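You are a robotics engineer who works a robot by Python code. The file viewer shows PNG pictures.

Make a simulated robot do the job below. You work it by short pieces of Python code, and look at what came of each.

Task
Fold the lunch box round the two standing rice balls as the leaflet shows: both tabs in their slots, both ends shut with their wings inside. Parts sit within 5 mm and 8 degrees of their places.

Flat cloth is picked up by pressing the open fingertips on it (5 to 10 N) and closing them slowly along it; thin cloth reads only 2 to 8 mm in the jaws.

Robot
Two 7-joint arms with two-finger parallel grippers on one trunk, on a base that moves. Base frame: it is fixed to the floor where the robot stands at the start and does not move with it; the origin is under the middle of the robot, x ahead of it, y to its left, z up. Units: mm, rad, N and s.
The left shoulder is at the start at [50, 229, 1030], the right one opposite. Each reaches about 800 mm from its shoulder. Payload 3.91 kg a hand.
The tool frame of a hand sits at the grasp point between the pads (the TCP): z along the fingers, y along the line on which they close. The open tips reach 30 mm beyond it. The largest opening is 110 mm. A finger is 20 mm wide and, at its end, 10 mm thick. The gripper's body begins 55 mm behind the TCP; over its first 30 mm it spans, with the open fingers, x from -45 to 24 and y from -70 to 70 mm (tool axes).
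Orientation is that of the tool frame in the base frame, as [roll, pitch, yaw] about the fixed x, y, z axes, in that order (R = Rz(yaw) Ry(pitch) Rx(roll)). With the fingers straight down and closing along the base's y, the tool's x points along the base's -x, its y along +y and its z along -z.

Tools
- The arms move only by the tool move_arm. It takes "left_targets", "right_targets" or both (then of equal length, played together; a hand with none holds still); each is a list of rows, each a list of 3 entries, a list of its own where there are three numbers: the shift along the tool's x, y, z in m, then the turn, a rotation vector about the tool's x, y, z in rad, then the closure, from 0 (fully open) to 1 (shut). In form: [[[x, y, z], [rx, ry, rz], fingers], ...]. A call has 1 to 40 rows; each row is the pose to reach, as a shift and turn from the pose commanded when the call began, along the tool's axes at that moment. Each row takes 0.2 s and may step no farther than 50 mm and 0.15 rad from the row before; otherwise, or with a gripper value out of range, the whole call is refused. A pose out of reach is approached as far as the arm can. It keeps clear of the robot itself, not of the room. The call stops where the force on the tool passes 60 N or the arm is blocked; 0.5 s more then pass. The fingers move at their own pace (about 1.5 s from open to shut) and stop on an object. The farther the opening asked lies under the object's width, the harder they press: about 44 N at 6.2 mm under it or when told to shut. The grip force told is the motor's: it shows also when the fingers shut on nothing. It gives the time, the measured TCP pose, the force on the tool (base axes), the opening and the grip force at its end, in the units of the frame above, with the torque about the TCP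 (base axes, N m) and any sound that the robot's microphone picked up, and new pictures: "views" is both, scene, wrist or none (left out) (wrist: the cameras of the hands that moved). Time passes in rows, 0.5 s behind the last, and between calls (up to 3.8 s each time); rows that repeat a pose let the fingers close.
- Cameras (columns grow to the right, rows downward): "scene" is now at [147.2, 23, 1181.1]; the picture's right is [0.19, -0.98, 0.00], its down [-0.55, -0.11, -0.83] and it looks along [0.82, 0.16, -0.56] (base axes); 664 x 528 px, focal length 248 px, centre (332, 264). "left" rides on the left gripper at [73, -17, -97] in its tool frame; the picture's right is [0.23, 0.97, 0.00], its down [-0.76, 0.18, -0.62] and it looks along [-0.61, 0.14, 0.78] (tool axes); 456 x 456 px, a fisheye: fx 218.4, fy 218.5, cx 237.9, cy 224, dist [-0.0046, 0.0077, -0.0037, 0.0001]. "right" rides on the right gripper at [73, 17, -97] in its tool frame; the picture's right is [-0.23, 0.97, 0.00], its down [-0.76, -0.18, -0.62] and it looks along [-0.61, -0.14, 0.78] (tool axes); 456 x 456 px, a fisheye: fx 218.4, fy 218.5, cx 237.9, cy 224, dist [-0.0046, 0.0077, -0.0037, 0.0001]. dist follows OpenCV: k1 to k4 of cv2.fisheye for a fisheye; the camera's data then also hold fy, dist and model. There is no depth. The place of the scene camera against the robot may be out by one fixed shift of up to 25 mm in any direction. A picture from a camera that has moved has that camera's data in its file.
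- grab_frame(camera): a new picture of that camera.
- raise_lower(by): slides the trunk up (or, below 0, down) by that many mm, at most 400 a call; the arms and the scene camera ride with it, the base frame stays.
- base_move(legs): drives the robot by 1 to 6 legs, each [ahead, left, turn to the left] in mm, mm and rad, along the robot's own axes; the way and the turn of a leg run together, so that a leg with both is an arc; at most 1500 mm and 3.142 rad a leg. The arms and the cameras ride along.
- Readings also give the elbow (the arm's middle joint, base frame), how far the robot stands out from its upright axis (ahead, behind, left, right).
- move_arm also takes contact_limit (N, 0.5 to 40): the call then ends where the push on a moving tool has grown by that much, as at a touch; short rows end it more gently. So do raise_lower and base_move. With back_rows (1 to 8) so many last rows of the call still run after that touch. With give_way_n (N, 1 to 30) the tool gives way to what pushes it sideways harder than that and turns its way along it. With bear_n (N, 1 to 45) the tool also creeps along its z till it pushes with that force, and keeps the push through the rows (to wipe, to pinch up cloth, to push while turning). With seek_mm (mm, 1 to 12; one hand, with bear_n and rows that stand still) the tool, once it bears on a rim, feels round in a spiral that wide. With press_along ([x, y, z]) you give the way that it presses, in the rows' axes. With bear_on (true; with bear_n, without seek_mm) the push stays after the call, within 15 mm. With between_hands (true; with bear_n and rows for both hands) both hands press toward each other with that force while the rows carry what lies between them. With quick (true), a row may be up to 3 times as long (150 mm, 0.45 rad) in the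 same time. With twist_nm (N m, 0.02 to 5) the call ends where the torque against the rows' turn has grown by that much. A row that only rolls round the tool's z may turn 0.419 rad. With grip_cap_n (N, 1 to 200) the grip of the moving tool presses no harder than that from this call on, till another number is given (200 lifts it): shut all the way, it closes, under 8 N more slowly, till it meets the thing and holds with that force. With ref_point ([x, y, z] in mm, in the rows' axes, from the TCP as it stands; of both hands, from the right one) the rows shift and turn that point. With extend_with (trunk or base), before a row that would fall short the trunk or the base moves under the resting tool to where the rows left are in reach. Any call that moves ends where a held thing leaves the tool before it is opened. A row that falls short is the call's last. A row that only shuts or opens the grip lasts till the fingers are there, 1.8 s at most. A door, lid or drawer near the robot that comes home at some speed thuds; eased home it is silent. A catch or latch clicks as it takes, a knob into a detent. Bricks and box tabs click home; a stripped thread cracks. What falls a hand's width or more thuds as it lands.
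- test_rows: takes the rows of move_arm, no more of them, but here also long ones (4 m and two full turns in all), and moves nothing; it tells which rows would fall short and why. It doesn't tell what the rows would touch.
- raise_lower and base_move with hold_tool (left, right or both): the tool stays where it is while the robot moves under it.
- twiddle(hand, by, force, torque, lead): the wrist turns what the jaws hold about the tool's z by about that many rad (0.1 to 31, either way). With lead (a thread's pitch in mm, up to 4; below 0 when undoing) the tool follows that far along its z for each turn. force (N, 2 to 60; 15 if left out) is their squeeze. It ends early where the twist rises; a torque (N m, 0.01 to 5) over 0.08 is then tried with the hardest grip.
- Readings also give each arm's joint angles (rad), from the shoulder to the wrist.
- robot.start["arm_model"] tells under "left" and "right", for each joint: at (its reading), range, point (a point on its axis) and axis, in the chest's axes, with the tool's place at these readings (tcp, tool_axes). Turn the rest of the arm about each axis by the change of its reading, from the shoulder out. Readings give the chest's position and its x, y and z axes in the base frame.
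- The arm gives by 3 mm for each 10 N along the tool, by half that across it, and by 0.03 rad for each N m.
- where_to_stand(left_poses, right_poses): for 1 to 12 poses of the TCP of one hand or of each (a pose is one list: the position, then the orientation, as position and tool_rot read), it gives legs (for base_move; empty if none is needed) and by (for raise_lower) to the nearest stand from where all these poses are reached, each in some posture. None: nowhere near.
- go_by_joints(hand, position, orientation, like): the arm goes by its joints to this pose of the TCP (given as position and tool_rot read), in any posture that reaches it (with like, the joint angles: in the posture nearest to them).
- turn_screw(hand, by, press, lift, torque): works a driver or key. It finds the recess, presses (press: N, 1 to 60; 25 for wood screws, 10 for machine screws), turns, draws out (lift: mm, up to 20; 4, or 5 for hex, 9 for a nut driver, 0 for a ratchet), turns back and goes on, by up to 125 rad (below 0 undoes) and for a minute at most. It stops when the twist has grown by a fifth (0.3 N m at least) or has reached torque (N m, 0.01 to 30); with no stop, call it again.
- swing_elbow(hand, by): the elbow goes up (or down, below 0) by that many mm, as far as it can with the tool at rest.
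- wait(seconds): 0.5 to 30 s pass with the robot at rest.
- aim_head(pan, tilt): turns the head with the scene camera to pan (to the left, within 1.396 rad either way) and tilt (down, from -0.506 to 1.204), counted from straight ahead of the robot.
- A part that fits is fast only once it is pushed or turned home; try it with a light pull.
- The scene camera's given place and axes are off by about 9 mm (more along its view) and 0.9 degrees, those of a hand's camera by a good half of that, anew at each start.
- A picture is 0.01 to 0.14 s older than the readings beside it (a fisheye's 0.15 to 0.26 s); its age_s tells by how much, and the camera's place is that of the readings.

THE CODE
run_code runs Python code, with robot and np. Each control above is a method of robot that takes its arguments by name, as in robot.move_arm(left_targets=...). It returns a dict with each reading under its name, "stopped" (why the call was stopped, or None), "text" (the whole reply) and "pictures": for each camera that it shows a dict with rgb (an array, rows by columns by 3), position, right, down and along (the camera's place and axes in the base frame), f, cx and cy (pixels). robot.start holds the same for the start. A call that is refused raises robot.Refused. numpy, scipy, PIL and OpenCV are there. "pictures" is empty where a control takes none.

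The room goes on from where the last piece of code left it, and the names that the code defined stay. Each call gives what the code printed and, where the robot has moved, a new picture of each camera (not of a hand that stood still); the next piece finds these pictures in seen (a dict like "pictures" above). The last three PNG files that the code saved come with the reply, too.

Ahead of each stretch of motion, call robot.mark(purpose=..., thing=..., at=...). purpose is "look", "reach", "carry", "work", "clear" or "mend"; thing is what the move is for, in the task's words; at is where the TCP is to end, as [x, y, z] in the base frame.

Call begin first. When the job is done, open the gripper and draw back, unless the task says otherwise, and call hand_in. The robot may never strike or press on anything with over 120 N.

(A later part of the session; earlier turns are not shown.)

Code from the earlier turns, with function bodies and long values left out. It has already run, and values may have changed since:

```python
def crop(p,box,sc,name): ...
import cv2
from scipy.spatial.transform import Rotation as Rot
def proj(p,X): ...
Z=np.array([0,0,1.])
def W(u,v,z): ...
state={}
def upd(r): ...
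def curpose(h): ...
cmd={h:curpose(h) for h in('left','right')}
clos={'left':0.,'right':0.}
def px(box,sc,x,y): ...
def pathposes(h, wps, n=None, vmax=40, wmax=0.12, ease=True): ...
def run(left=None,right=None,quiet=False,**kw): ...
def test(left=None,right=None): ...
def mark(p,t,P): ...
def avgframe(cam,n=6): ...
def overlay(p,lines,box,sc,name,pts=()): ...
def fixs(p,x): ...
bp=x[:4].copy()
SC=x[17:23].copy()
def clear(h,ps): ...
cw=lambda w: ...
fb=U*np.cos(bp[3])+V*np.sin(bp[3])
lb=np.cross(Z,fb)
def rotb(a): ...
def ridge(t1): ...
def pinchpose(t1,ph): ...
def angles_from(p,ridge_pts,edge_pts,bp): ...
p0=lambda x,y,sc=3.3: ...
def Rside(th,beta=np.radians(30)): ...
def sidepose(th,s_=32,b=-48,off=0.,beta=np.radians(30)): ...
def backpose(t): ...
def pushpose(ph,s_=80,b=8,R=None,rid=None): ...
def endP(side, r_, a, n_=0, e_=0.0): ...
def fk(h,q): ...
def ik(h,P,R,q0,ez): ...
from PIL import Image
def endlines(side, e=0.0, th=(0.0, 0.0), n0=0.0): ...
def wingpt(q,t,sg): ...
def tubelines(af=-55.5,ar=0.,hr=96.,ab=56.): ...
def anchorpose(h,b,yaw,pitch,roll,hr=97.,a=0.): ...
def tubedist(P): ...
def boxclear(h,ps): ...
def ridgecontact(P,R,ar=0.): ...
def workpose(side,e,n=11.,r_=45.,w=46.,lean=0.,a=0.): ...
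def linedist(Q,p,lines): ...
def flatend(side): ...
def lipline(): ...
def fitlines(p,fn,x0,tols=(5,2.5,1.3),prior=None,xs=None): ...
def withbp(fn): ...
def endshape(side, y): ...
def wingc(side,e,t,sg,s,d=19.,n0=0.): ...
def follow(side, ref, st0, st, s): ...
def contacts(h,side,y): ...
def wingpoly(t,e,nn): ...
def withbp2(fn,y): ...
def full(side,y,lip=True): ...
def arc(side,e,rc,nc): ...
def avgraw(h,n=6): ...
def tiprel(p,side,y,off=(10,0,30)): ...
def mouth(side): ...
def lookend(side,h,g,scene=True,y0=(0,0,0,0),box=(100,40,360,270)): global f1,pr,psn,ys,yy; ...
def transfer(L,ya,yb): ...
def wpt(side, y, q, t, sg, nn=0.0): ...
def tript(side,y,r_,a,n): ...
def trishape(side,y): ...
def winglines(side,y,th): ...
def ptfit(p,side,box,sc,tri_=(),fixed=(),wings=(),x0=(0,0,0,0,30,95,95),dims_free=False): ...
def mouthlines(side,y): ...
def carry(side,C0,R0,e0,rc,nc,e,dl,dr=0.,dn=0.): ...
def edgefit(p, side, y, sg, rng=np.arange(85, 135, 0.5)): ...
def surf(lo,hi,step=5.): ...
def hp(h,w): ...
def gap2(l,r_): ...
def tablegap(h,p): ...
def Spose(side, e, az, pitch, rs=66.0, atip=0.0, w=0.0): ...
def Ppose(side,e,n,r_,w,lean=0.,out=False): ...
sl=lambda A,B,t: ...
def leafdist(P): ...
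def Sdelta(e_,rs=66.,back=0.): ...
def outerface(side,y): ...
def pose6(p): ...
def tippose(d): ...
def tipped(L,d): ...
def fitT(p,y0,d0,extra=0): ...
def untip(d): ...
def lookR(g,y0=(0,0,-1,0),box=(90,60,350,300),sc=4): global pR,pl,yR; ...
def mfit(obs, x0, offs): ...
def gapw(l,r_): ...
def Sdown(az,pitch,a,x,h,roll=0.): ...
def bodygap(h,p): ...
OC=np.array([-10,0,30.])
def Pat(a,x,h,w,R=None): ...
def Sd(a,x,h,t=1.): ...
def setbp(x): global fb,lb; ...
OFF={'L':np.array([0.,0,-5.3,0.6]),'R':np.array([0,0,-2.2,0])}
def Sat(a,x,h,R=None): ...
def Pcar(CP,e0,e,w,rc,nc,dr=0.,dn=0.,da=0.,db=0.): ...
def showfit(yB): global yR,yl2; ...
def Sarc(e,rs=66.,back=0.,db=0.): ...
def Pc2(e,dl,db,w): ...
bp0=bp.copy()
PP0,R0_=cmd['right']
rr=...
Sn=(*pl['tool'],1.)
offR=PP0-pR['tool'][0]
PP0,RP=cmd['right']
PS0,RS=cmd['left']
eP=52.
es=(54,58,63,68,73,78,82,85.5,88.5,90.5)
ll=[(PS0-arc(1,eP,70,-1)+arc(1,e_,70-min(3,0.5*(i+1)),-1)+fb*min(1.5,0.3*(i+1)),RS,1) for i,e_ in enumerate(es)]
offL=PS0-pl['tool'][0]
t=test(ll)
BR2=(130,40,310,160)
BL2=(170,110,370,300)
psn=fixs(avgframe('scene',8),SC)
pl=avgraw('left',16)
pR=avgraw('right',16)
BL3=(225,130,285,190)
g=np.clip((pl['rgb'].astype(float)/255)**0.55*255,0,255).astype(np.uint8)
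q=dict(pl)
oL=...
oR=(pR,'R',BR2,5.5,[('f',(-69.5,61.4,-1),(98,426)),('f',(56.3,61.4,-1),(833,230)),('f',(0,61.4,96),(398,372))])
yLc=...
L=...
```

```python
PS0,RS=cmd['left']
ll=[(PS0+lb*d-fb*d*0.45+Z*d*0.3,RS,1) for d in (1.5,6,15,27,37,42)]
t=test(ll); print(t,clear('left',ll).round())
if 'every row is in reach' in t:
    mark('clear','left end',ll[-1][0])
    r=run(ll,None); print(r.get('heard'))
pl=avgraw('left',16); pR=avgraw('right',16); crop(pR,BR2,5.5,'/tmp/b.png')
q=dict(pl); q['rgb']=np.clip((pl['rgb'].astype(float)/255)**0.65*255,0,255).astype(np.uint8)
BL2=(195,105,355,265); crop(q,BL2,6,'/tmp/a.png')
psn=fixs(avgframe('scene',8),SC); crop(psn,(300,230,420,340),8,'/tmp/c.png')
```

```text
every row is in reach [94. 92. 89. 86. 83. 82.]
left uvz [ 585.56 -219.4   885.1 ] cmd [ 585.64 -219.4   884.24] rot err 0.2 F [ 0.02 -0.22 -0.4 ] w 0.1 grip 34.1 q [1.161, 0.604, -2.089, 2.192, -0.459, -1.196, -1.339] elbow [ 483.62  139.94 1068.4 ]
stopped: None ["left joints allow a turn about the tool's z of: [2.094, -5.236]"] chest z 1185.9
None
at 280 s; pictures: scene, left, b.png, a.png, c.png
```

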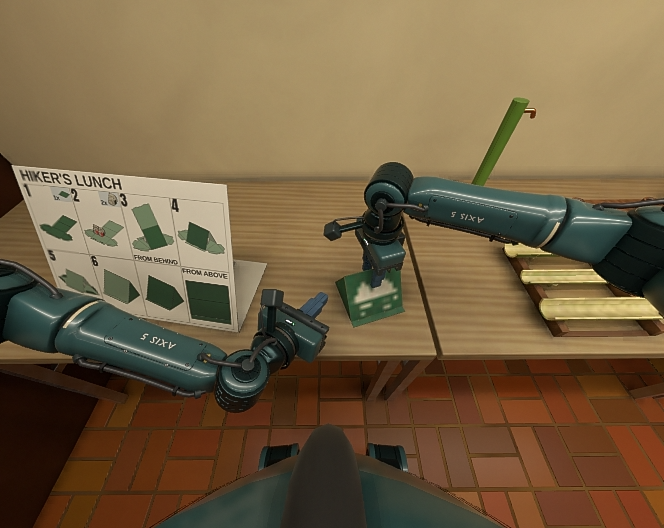

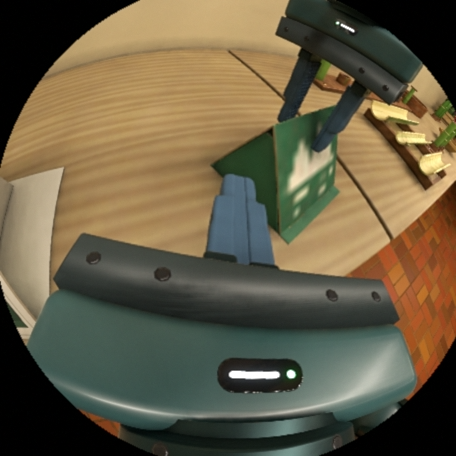

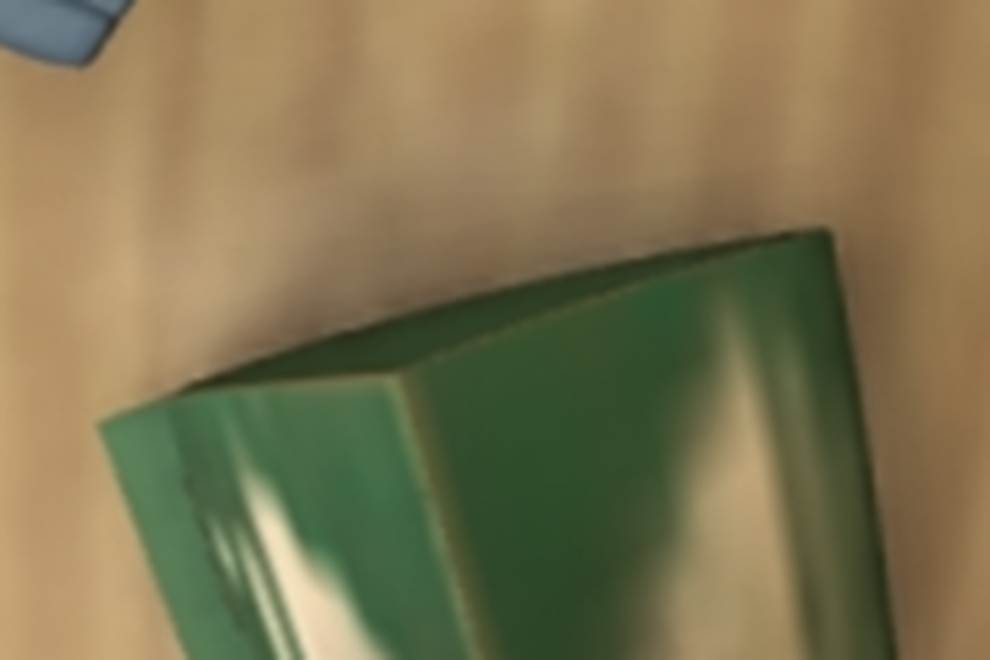

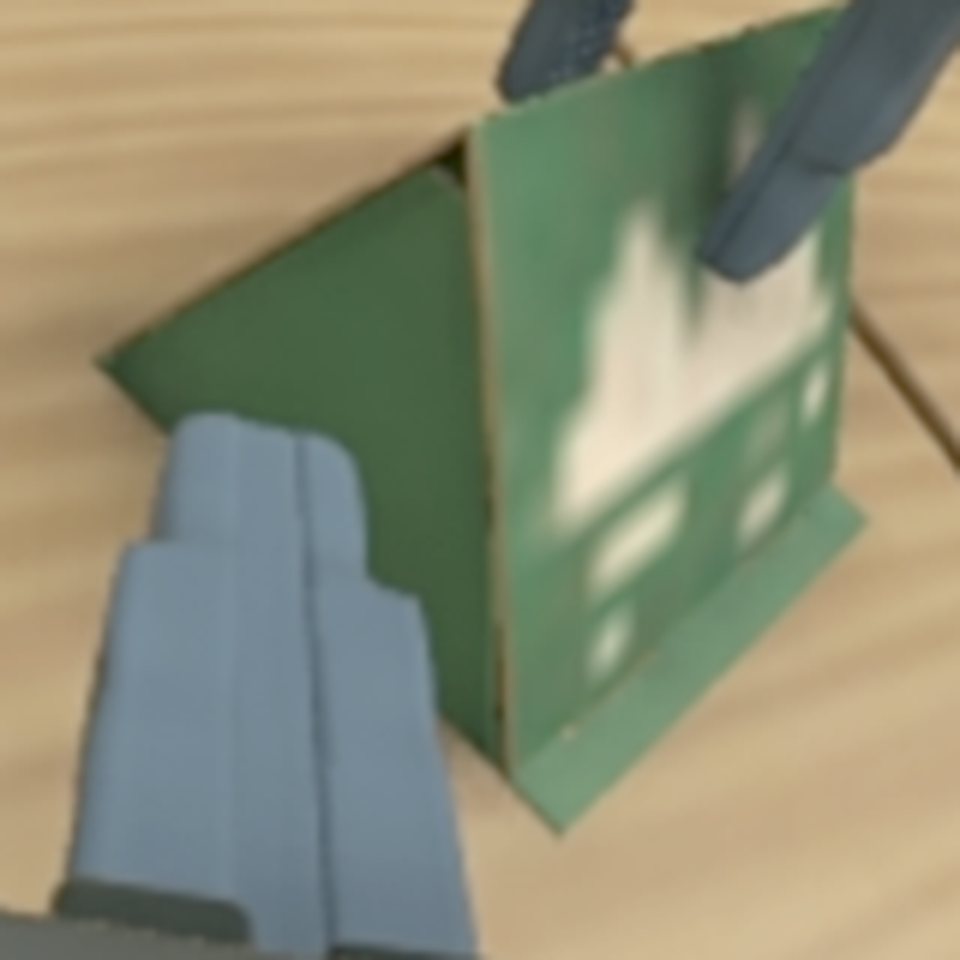

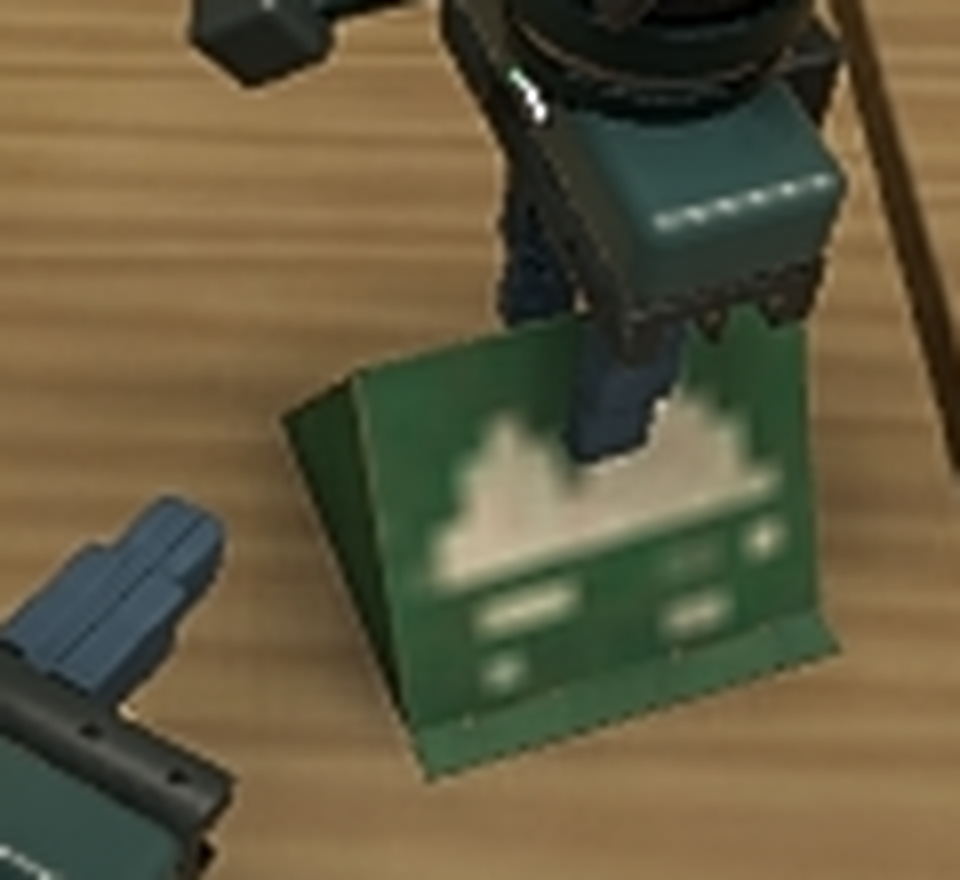

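```python
PP0,RP=cmd['right']; bpE=np.array([655,-268,802.4,np.radians(1.0)])
C_b=W(*bp[:3]); C_t=W(*bpE[:3]); dy=bpE[3]-bp[3]
rr=[(PP0+Z*1.0,RP,cw(26)),(PP0+Z*1.7,RP,cw(26))]
tt=np.arange(1,13)/12
for s in 3*tt**2-2*tt**3:
    Q=Rot.from_rotvec(Z*dy*s).as_matrix(); rr.append((C_b+(C_t-C_b)*s+Q@(PP0+Z*1.7-C_b),Q@RP,cw(26)))
PS0,RS=cmd['left']; LE_=(W(485,-160,955),RS,0.)
ll=pathposes('left',[(W(545,-185,912),RS,0.8),LE_],n=9); ll+=[ll[-1]]*(len(rr)-len(ll))
t=test(ll,rr); print(t,clear('left',ll).round(),clear('right',rr).round()[-1],[round(gap2(a,(b[0],b[1],cw(36)))) for a,b in zip(ll[::2],rr[::2])])
old=bp.copy(); gaps=[]
for p,s in zip(ll,np.r_[0,0,3*tt**2-2*tt**3]):
    bp[:]=old+(bpE-old)*s; gaps.append(round(float(boxclear('left',[p])[0])))
bp[:]=old; print(gaps)
print(ik('left',LE_[0],RS,np.array(state['left_joint angles']),1090)[1:])
if 'every row is in reach' in t and min(gaps)>25:
    mark('carry','lunch box',rr[-1][0])
    r=run(ll,rr); print(r.get('heard'))
    setbp(bpE); bp0=bp.copy()
pl=avgraw('left',8); pR=avgraw('right',8)
crop(pR,(110,50,330,280),4.3,'/tmp/b.png')
psn=fixs(avgframe('scene',8),SC); crop(psn,(270,220,410,340),7,'/tmp/c.png')
```

```text
left hand would fall short: row 6, 7, 8, 9, 10, 11, 12, 13, 14 (row 6: joint 4 at its end (1 is at the shoulder); short by 3.0 mm and 0.0 rad; the last pose is in reach with the trunk moved by -400.0 mm; with extend_with the robot looks for a place from which the rows are in reach) [ 80.  80.  85.  96. 110. 113. 111. 111. 112. 112. 112. 112. 112. 112.] 96.0 [97, 102, 112, 110, 113, 105, 101]
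[52, 64, 79, 94, 109, 124, 140, 154, 160, 156, 152, 149, 147, 147]
(np.float64(1.7053025658242404e-13), array([ 439.01,  200.36, 1090.  ]))
at 280 s; pictures: scene, b.png, c.png
```

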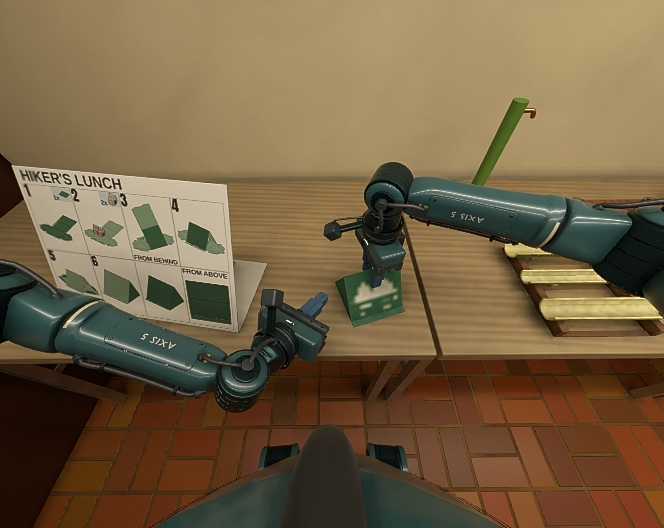

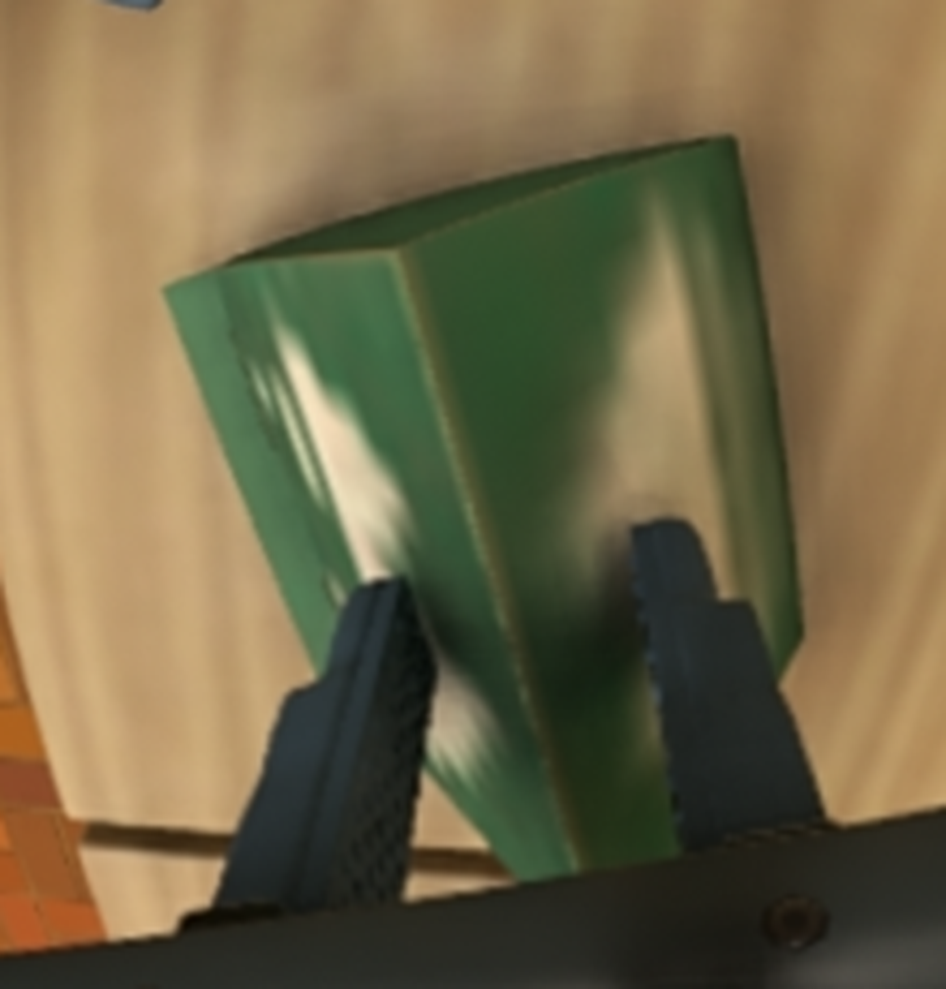

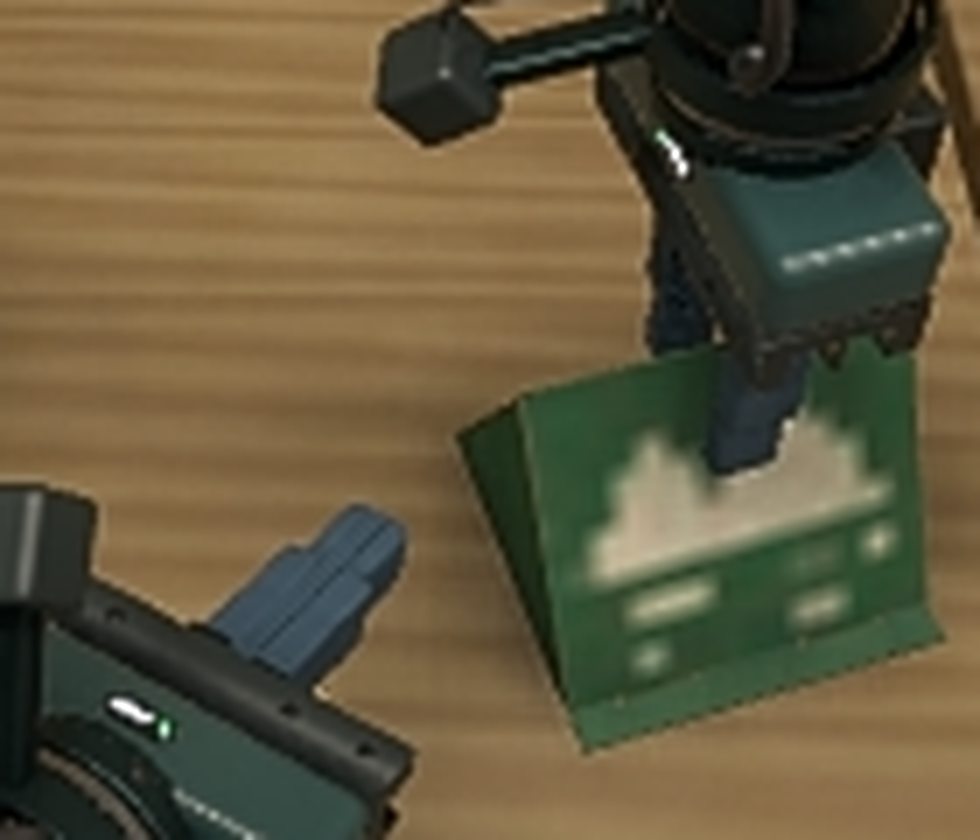

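```python
sel=None
for tgt in ((490,-165,890),(500,-165,895),(505,-170,890),(515,-165,890),(520,-160,885)):
    ll=pathposes('left',[(W(548,-188,890),RS,0.8),(W(*tgt),RS,0.)],n=8); ll+=[ll[-1]]*(len(rr)-len(ll))
    t=test(ll,rr); old=bp.copy(); gaps=[]
    for p,s in zip(ll,np.r_[0,0,3*tt**2-2*tt**3]):
        bp[:]=old+(bpE-old)*s; gaps.append(round(float(boxclear('left',[p])[0])))
    bp[:]=old
    print(tgt,t[:70],min(gaps),gaps[-1],clear('left',ll).min().round(),min(round(gap2(a,(b[0],b[1],cw(36)))) for a,b in zip(ll[::2],rr[::2])),round(min(tablegap('left',p) for p in ll)))
    if 'every row is in reach' in t and min(gaps)>30: sel=ll; break
if sel:
    mark('carry','lunch box',rr[-1][0])
    r=run(sel,rr); print(r.get('heard'))
    setbp(bpE); bp0=bp.copy()
    pl=avgraw('left',8); pR=avgraw('right',8)
    crop(pR,(110,50,330,280),4.3,'/tmp/b.png')
    psn=fixs(avgframe('scene',8),SC); crop(psn,(270,220,410,340),7,'/tmp/c.png')
```

```text
(490, -165, 890) every row is in reach 51 115 78.0 97 66
left uvz [ 490.01 -164.88  891.7 ] cmd [ 490. -165.  890.] rot err 0.3 F [ 0.17  0.15 -0.3 ] w 110.0 grip 0.1 q [0.972, 0.833, -2.199, 2.443, -0.777, -1.312, -1.412] elbow [ 423.02  196.64 1051.2 ]
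right uvz [ 656.21 -269.52  898.2 ] cmd [ 653.85 -268.62  900.4 ] rot err 0.7 F [ 0.38 -2.75  5.7 ] w 35.1 grip 9.1 q [1.265, 0.288, -1.478, 1.539, -1.868, 1.567, -0.342] elbow [ 539.53 -545.48 1095.4 ]
stopped: None ["left joints allow a turn about the tool's z of: [1.745, -5.236]", "right joints allow a turn about the tool's z of: [3.665, -2.618]"] chest z 1185.9
None
at 283 s; pictures: scene, right, left, b.png, c.png
```

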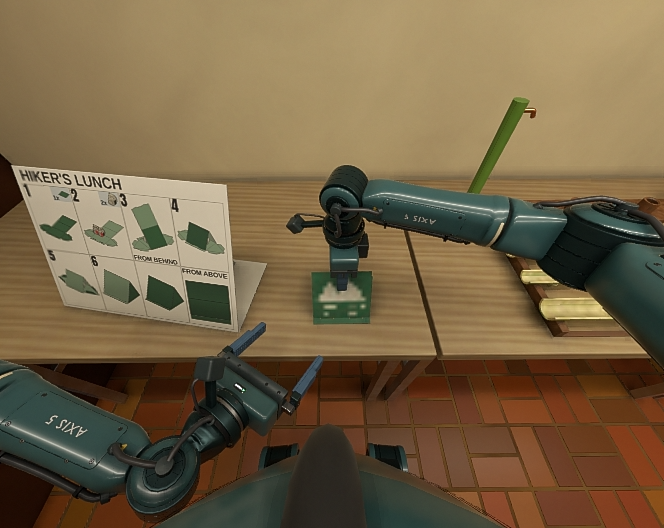

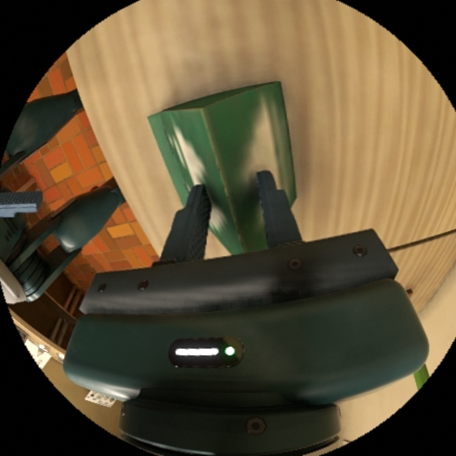

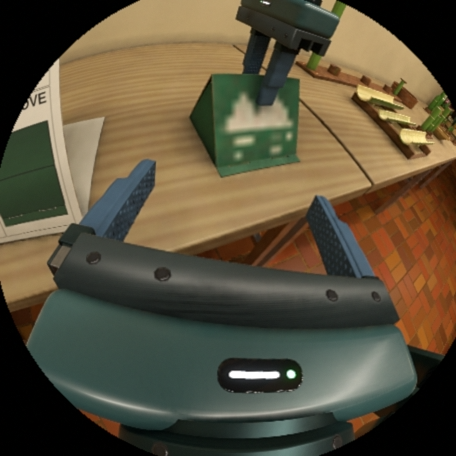

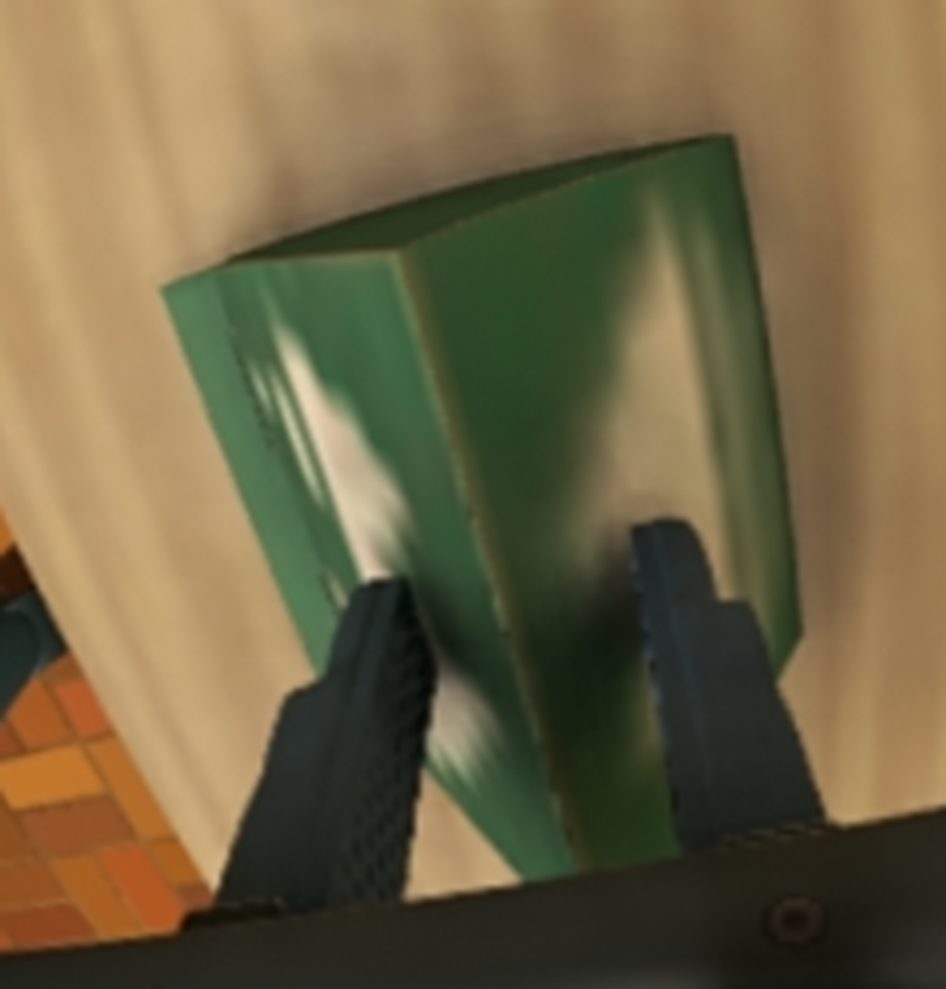

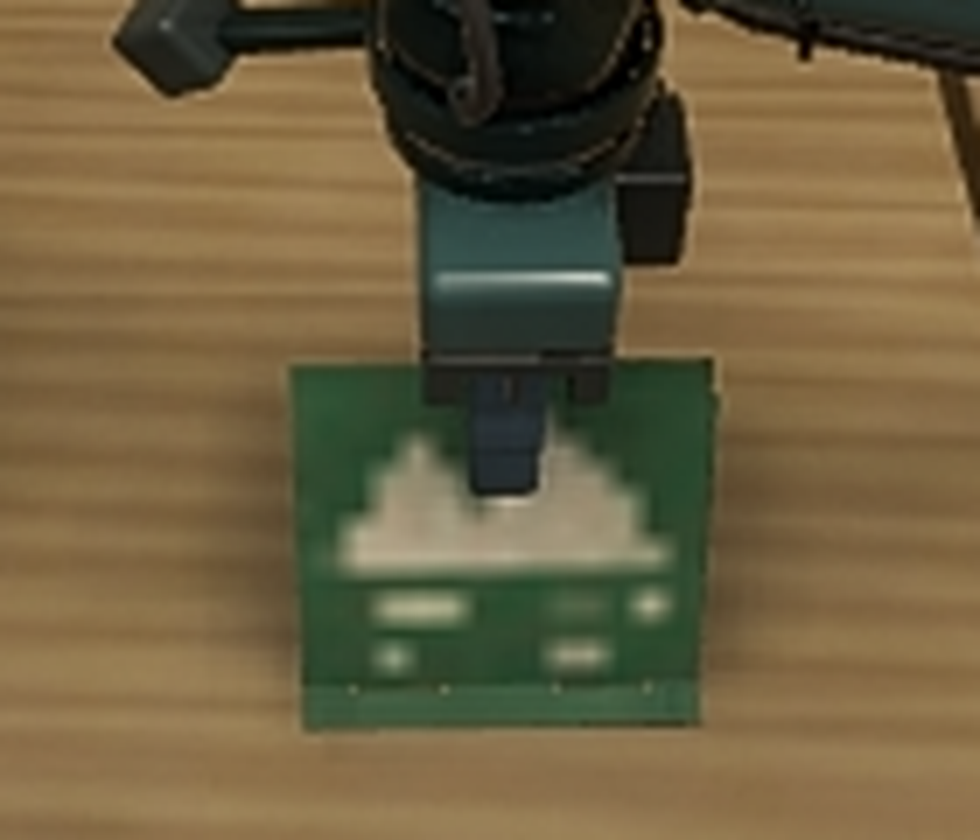

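```python
PP0,RP=cmd['right']
r0=[(PP0+Z*3,RP,cw(50)),(PP0+Z*8,RP,cw(66))]
sv=(cmd['right'],clos['right']); cmd['right']=r0[-1][:2]; clos['right']=cw(80)
r1=pathposes('right',[(PP0+Z*48-lb*30,RP,0.),(W(635,-415,985),RP,0.)],n=8); cmd['right'],clos['right']=sv
t=test(None,r0+r1); print(t,boxclear('right',r0+r1).round())
if 'every row is in reach' in t:
    mark('clear','lunch box',r1[-1][0])
    r=run(None,r0+r1,grip_cap_n=200); print(r.get('heard'))
pl=avgraw('left',12); pR=avgraw('right',12); psn=fixs(avgframe('scene',12),SC)
crop(pR,(120,0,330,170),4.8,'/tmp/b.png'); crop(pl,(175,55,325,195),6.5,'/tmp/a.png'); crop(psn,(295,250,390,335),10,'/tmp/c.png')
```

```text
every row is in reach [ 7. 16. 33. 47. 57. 60. 63. 71. 82. 93.]
right uvz [ 635.26 -414.65  982.4 ] cmd [ 635. -415.  985.] rot err 0.5 F [-1.22 -1.12  0.7 ] w 109.4 grip 0.0 q [1.354, 0.75, -1.344, 1.895, -1.698, 1.689, -0.456] elbow [ 487.31 -678.3  1138.2 ]
stopped: None ["right joints allow a turn about the tool's z of: [3.491, -2.443]"] chest z 1185.8
None
at 285 s; pictures: scene, right, b.png, a.png, c.png
```

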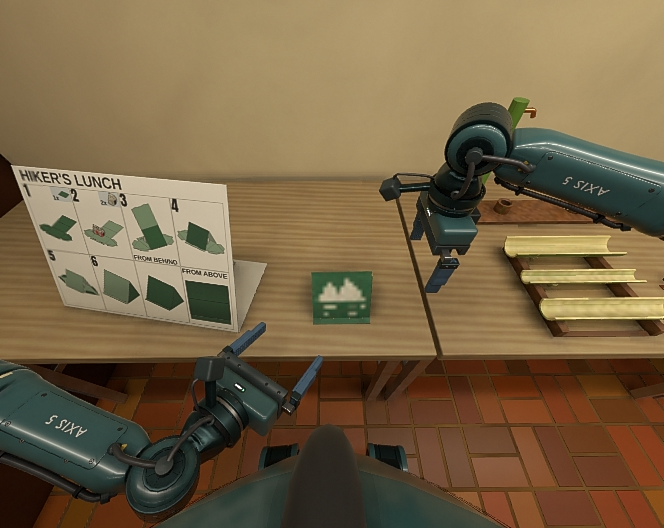

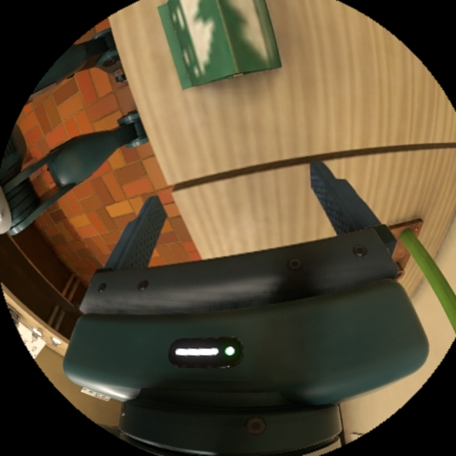

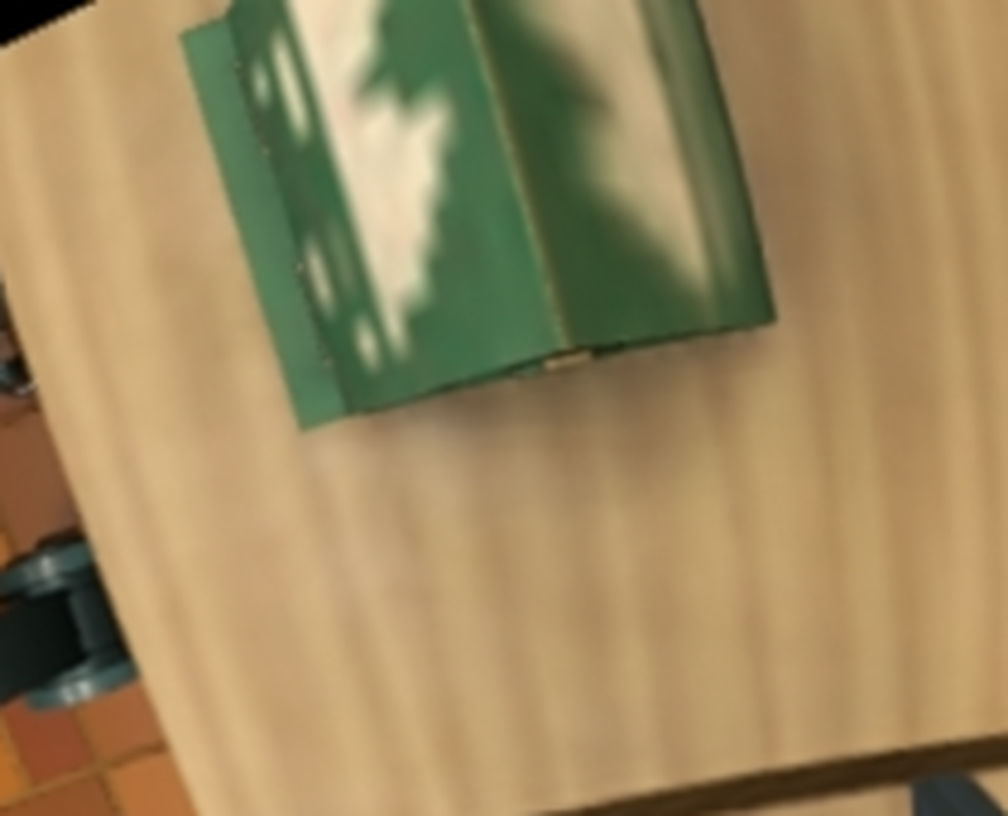

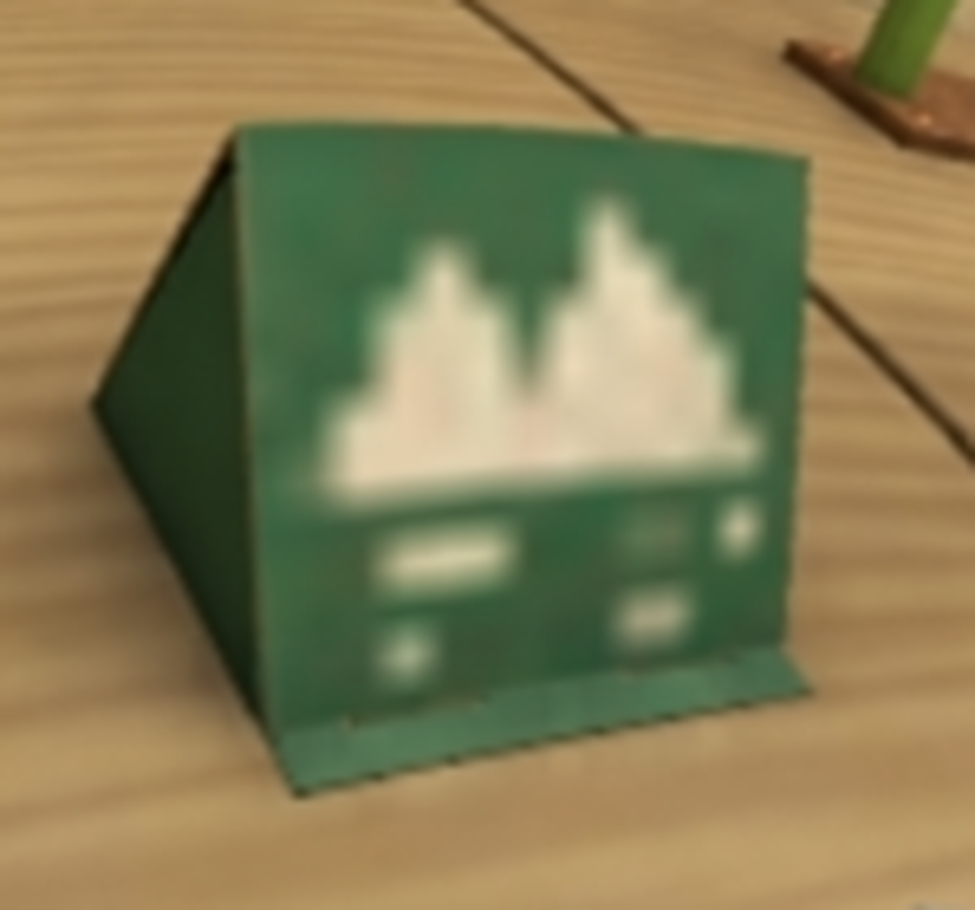

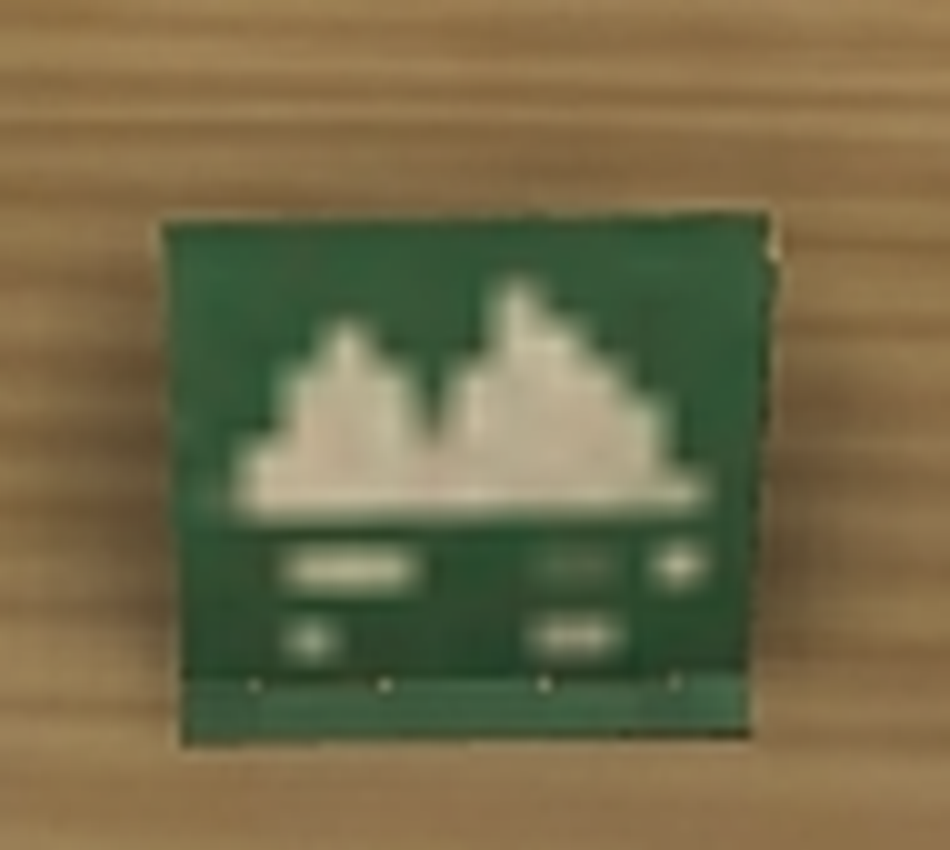

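```python
pl_a,pR_a=pl,pR
r=upd(robot.wait(seconds=4)); print(r.get('heard'))
pl=avgraw('left',12); pR=avgraw('right',12); psn=fixs(avgframe('scene',12),SC)
B1=(120,0,330,170)
oR=(pR,'R',B1,4.8,[('f',(-69.5,61.4,-1),(180,35)),('f',(-69.5,-61.4,-1),(302,432)),('f',(56.3,-61.4,-1),(776,321)),('f',(0,-61.4,96),(563,346))])
y=mfit([oR],[0,0,0,0,90,90,90],OFF); y[:4]+=OFF['R']; print(bp0[:2]+y[:2])
u=np.array(px(B1,4.8,568,361)); es=np.arange(80,96,0.25); d=[]
for e_ in es:
    y[4]=e_; d.append(np.linalg.norm(proj(pR,tript(-1,y,86,0,0))[0]-u))
print('right end',es[int(np.argmin(d))],round(min(d),2))
def g(p): q=dict(p); q['rgb']=np.clip((p['rgb'].astype(float)/255)**0.6*255,0,255).astype(np.uint8); return q
A=[cv2.resize(g(p)['rgb'][65:160,183:235],None,fx=9,fy=9,interpolation=cv2.INTER_LANCZOS4) for p in (pl_a,pl)]
Image.fromarray(np.hstack(A)).save('/tmp/a.png')
A=[cv2.resize(p['rgb'][55:100,175:290],None,fx=9,fy=9,interpolation=cv2.INTER_LANCZOS4) for p in (pR_a,pR)]
Image.fromarray(np.vstack(A)).save('/tmp/b.png')
crop(psn,(0,150,400,345),2.6,'/tmp/c.png')
```

```text
None
[-0.61 -7.19  0.01 -0.08 90.01 90.01 90.01] res [0.0, 0.2, -0.0, -0.5, 0.3, -0.3, -0.2, 0.4, 0.0]
[ 654.39 -275.19]
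right end 88.5 0.64
at 289 s; pictures: scene, a.png, b.png, c.png
```

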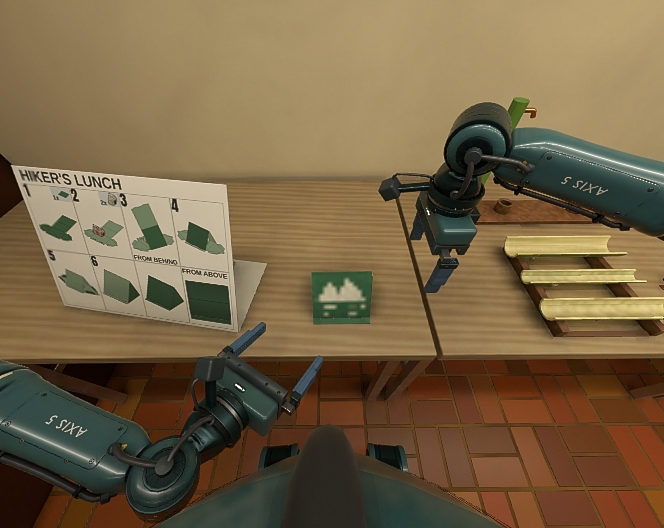

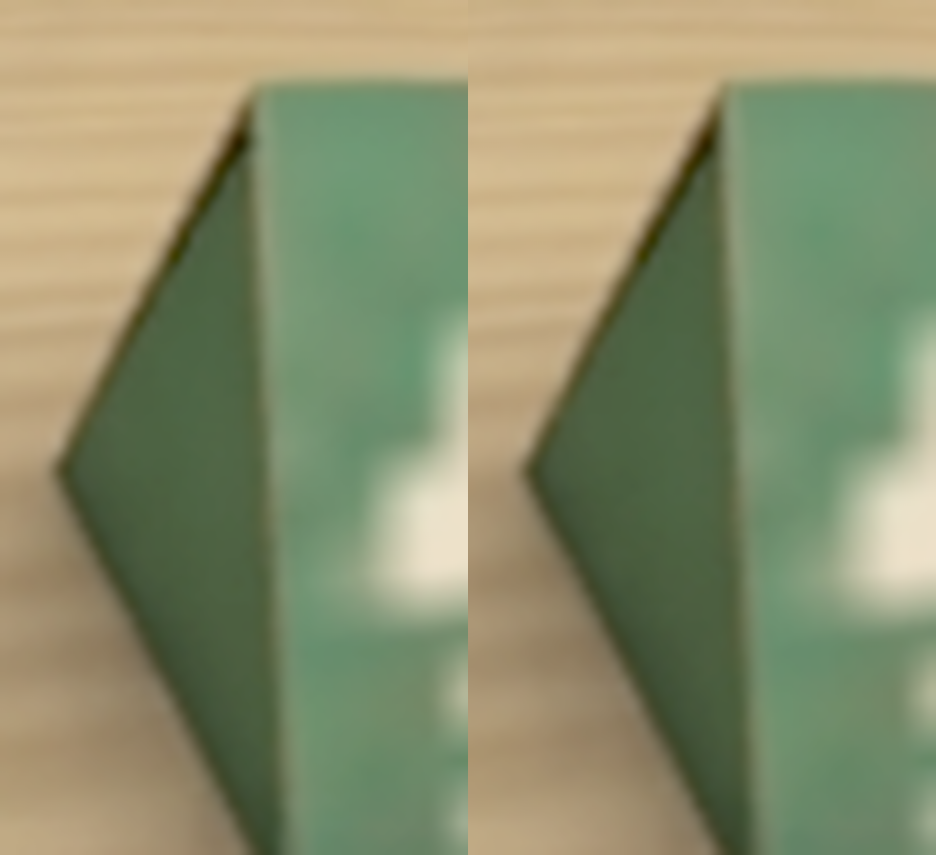

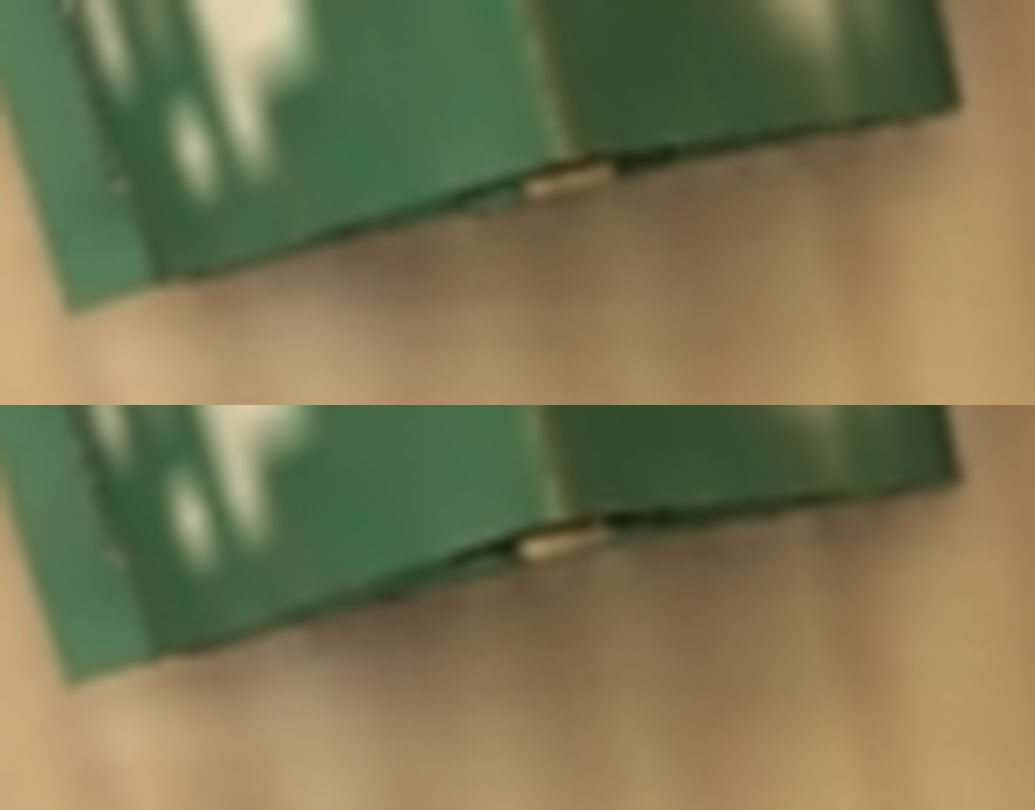

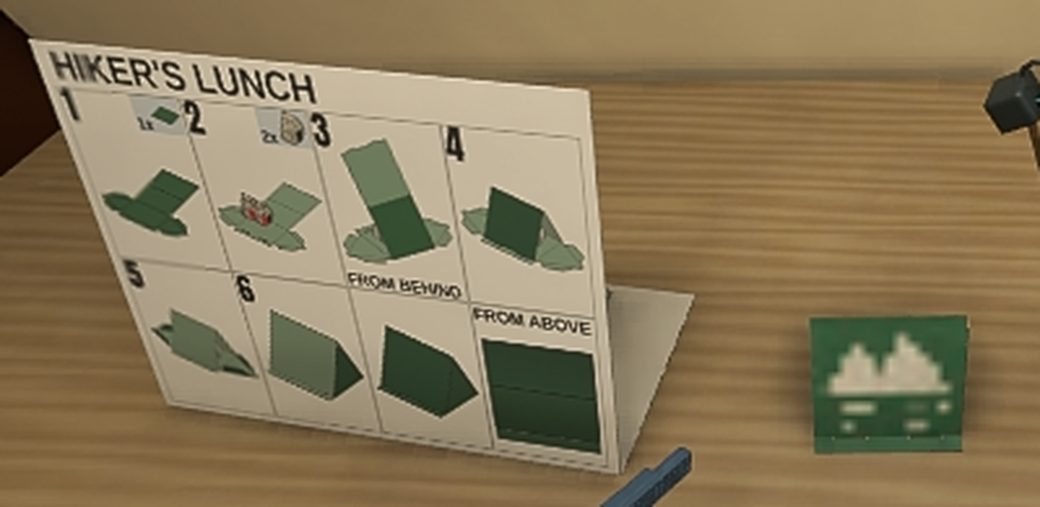

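Request:
hand_in()

```text
Handed in.
```

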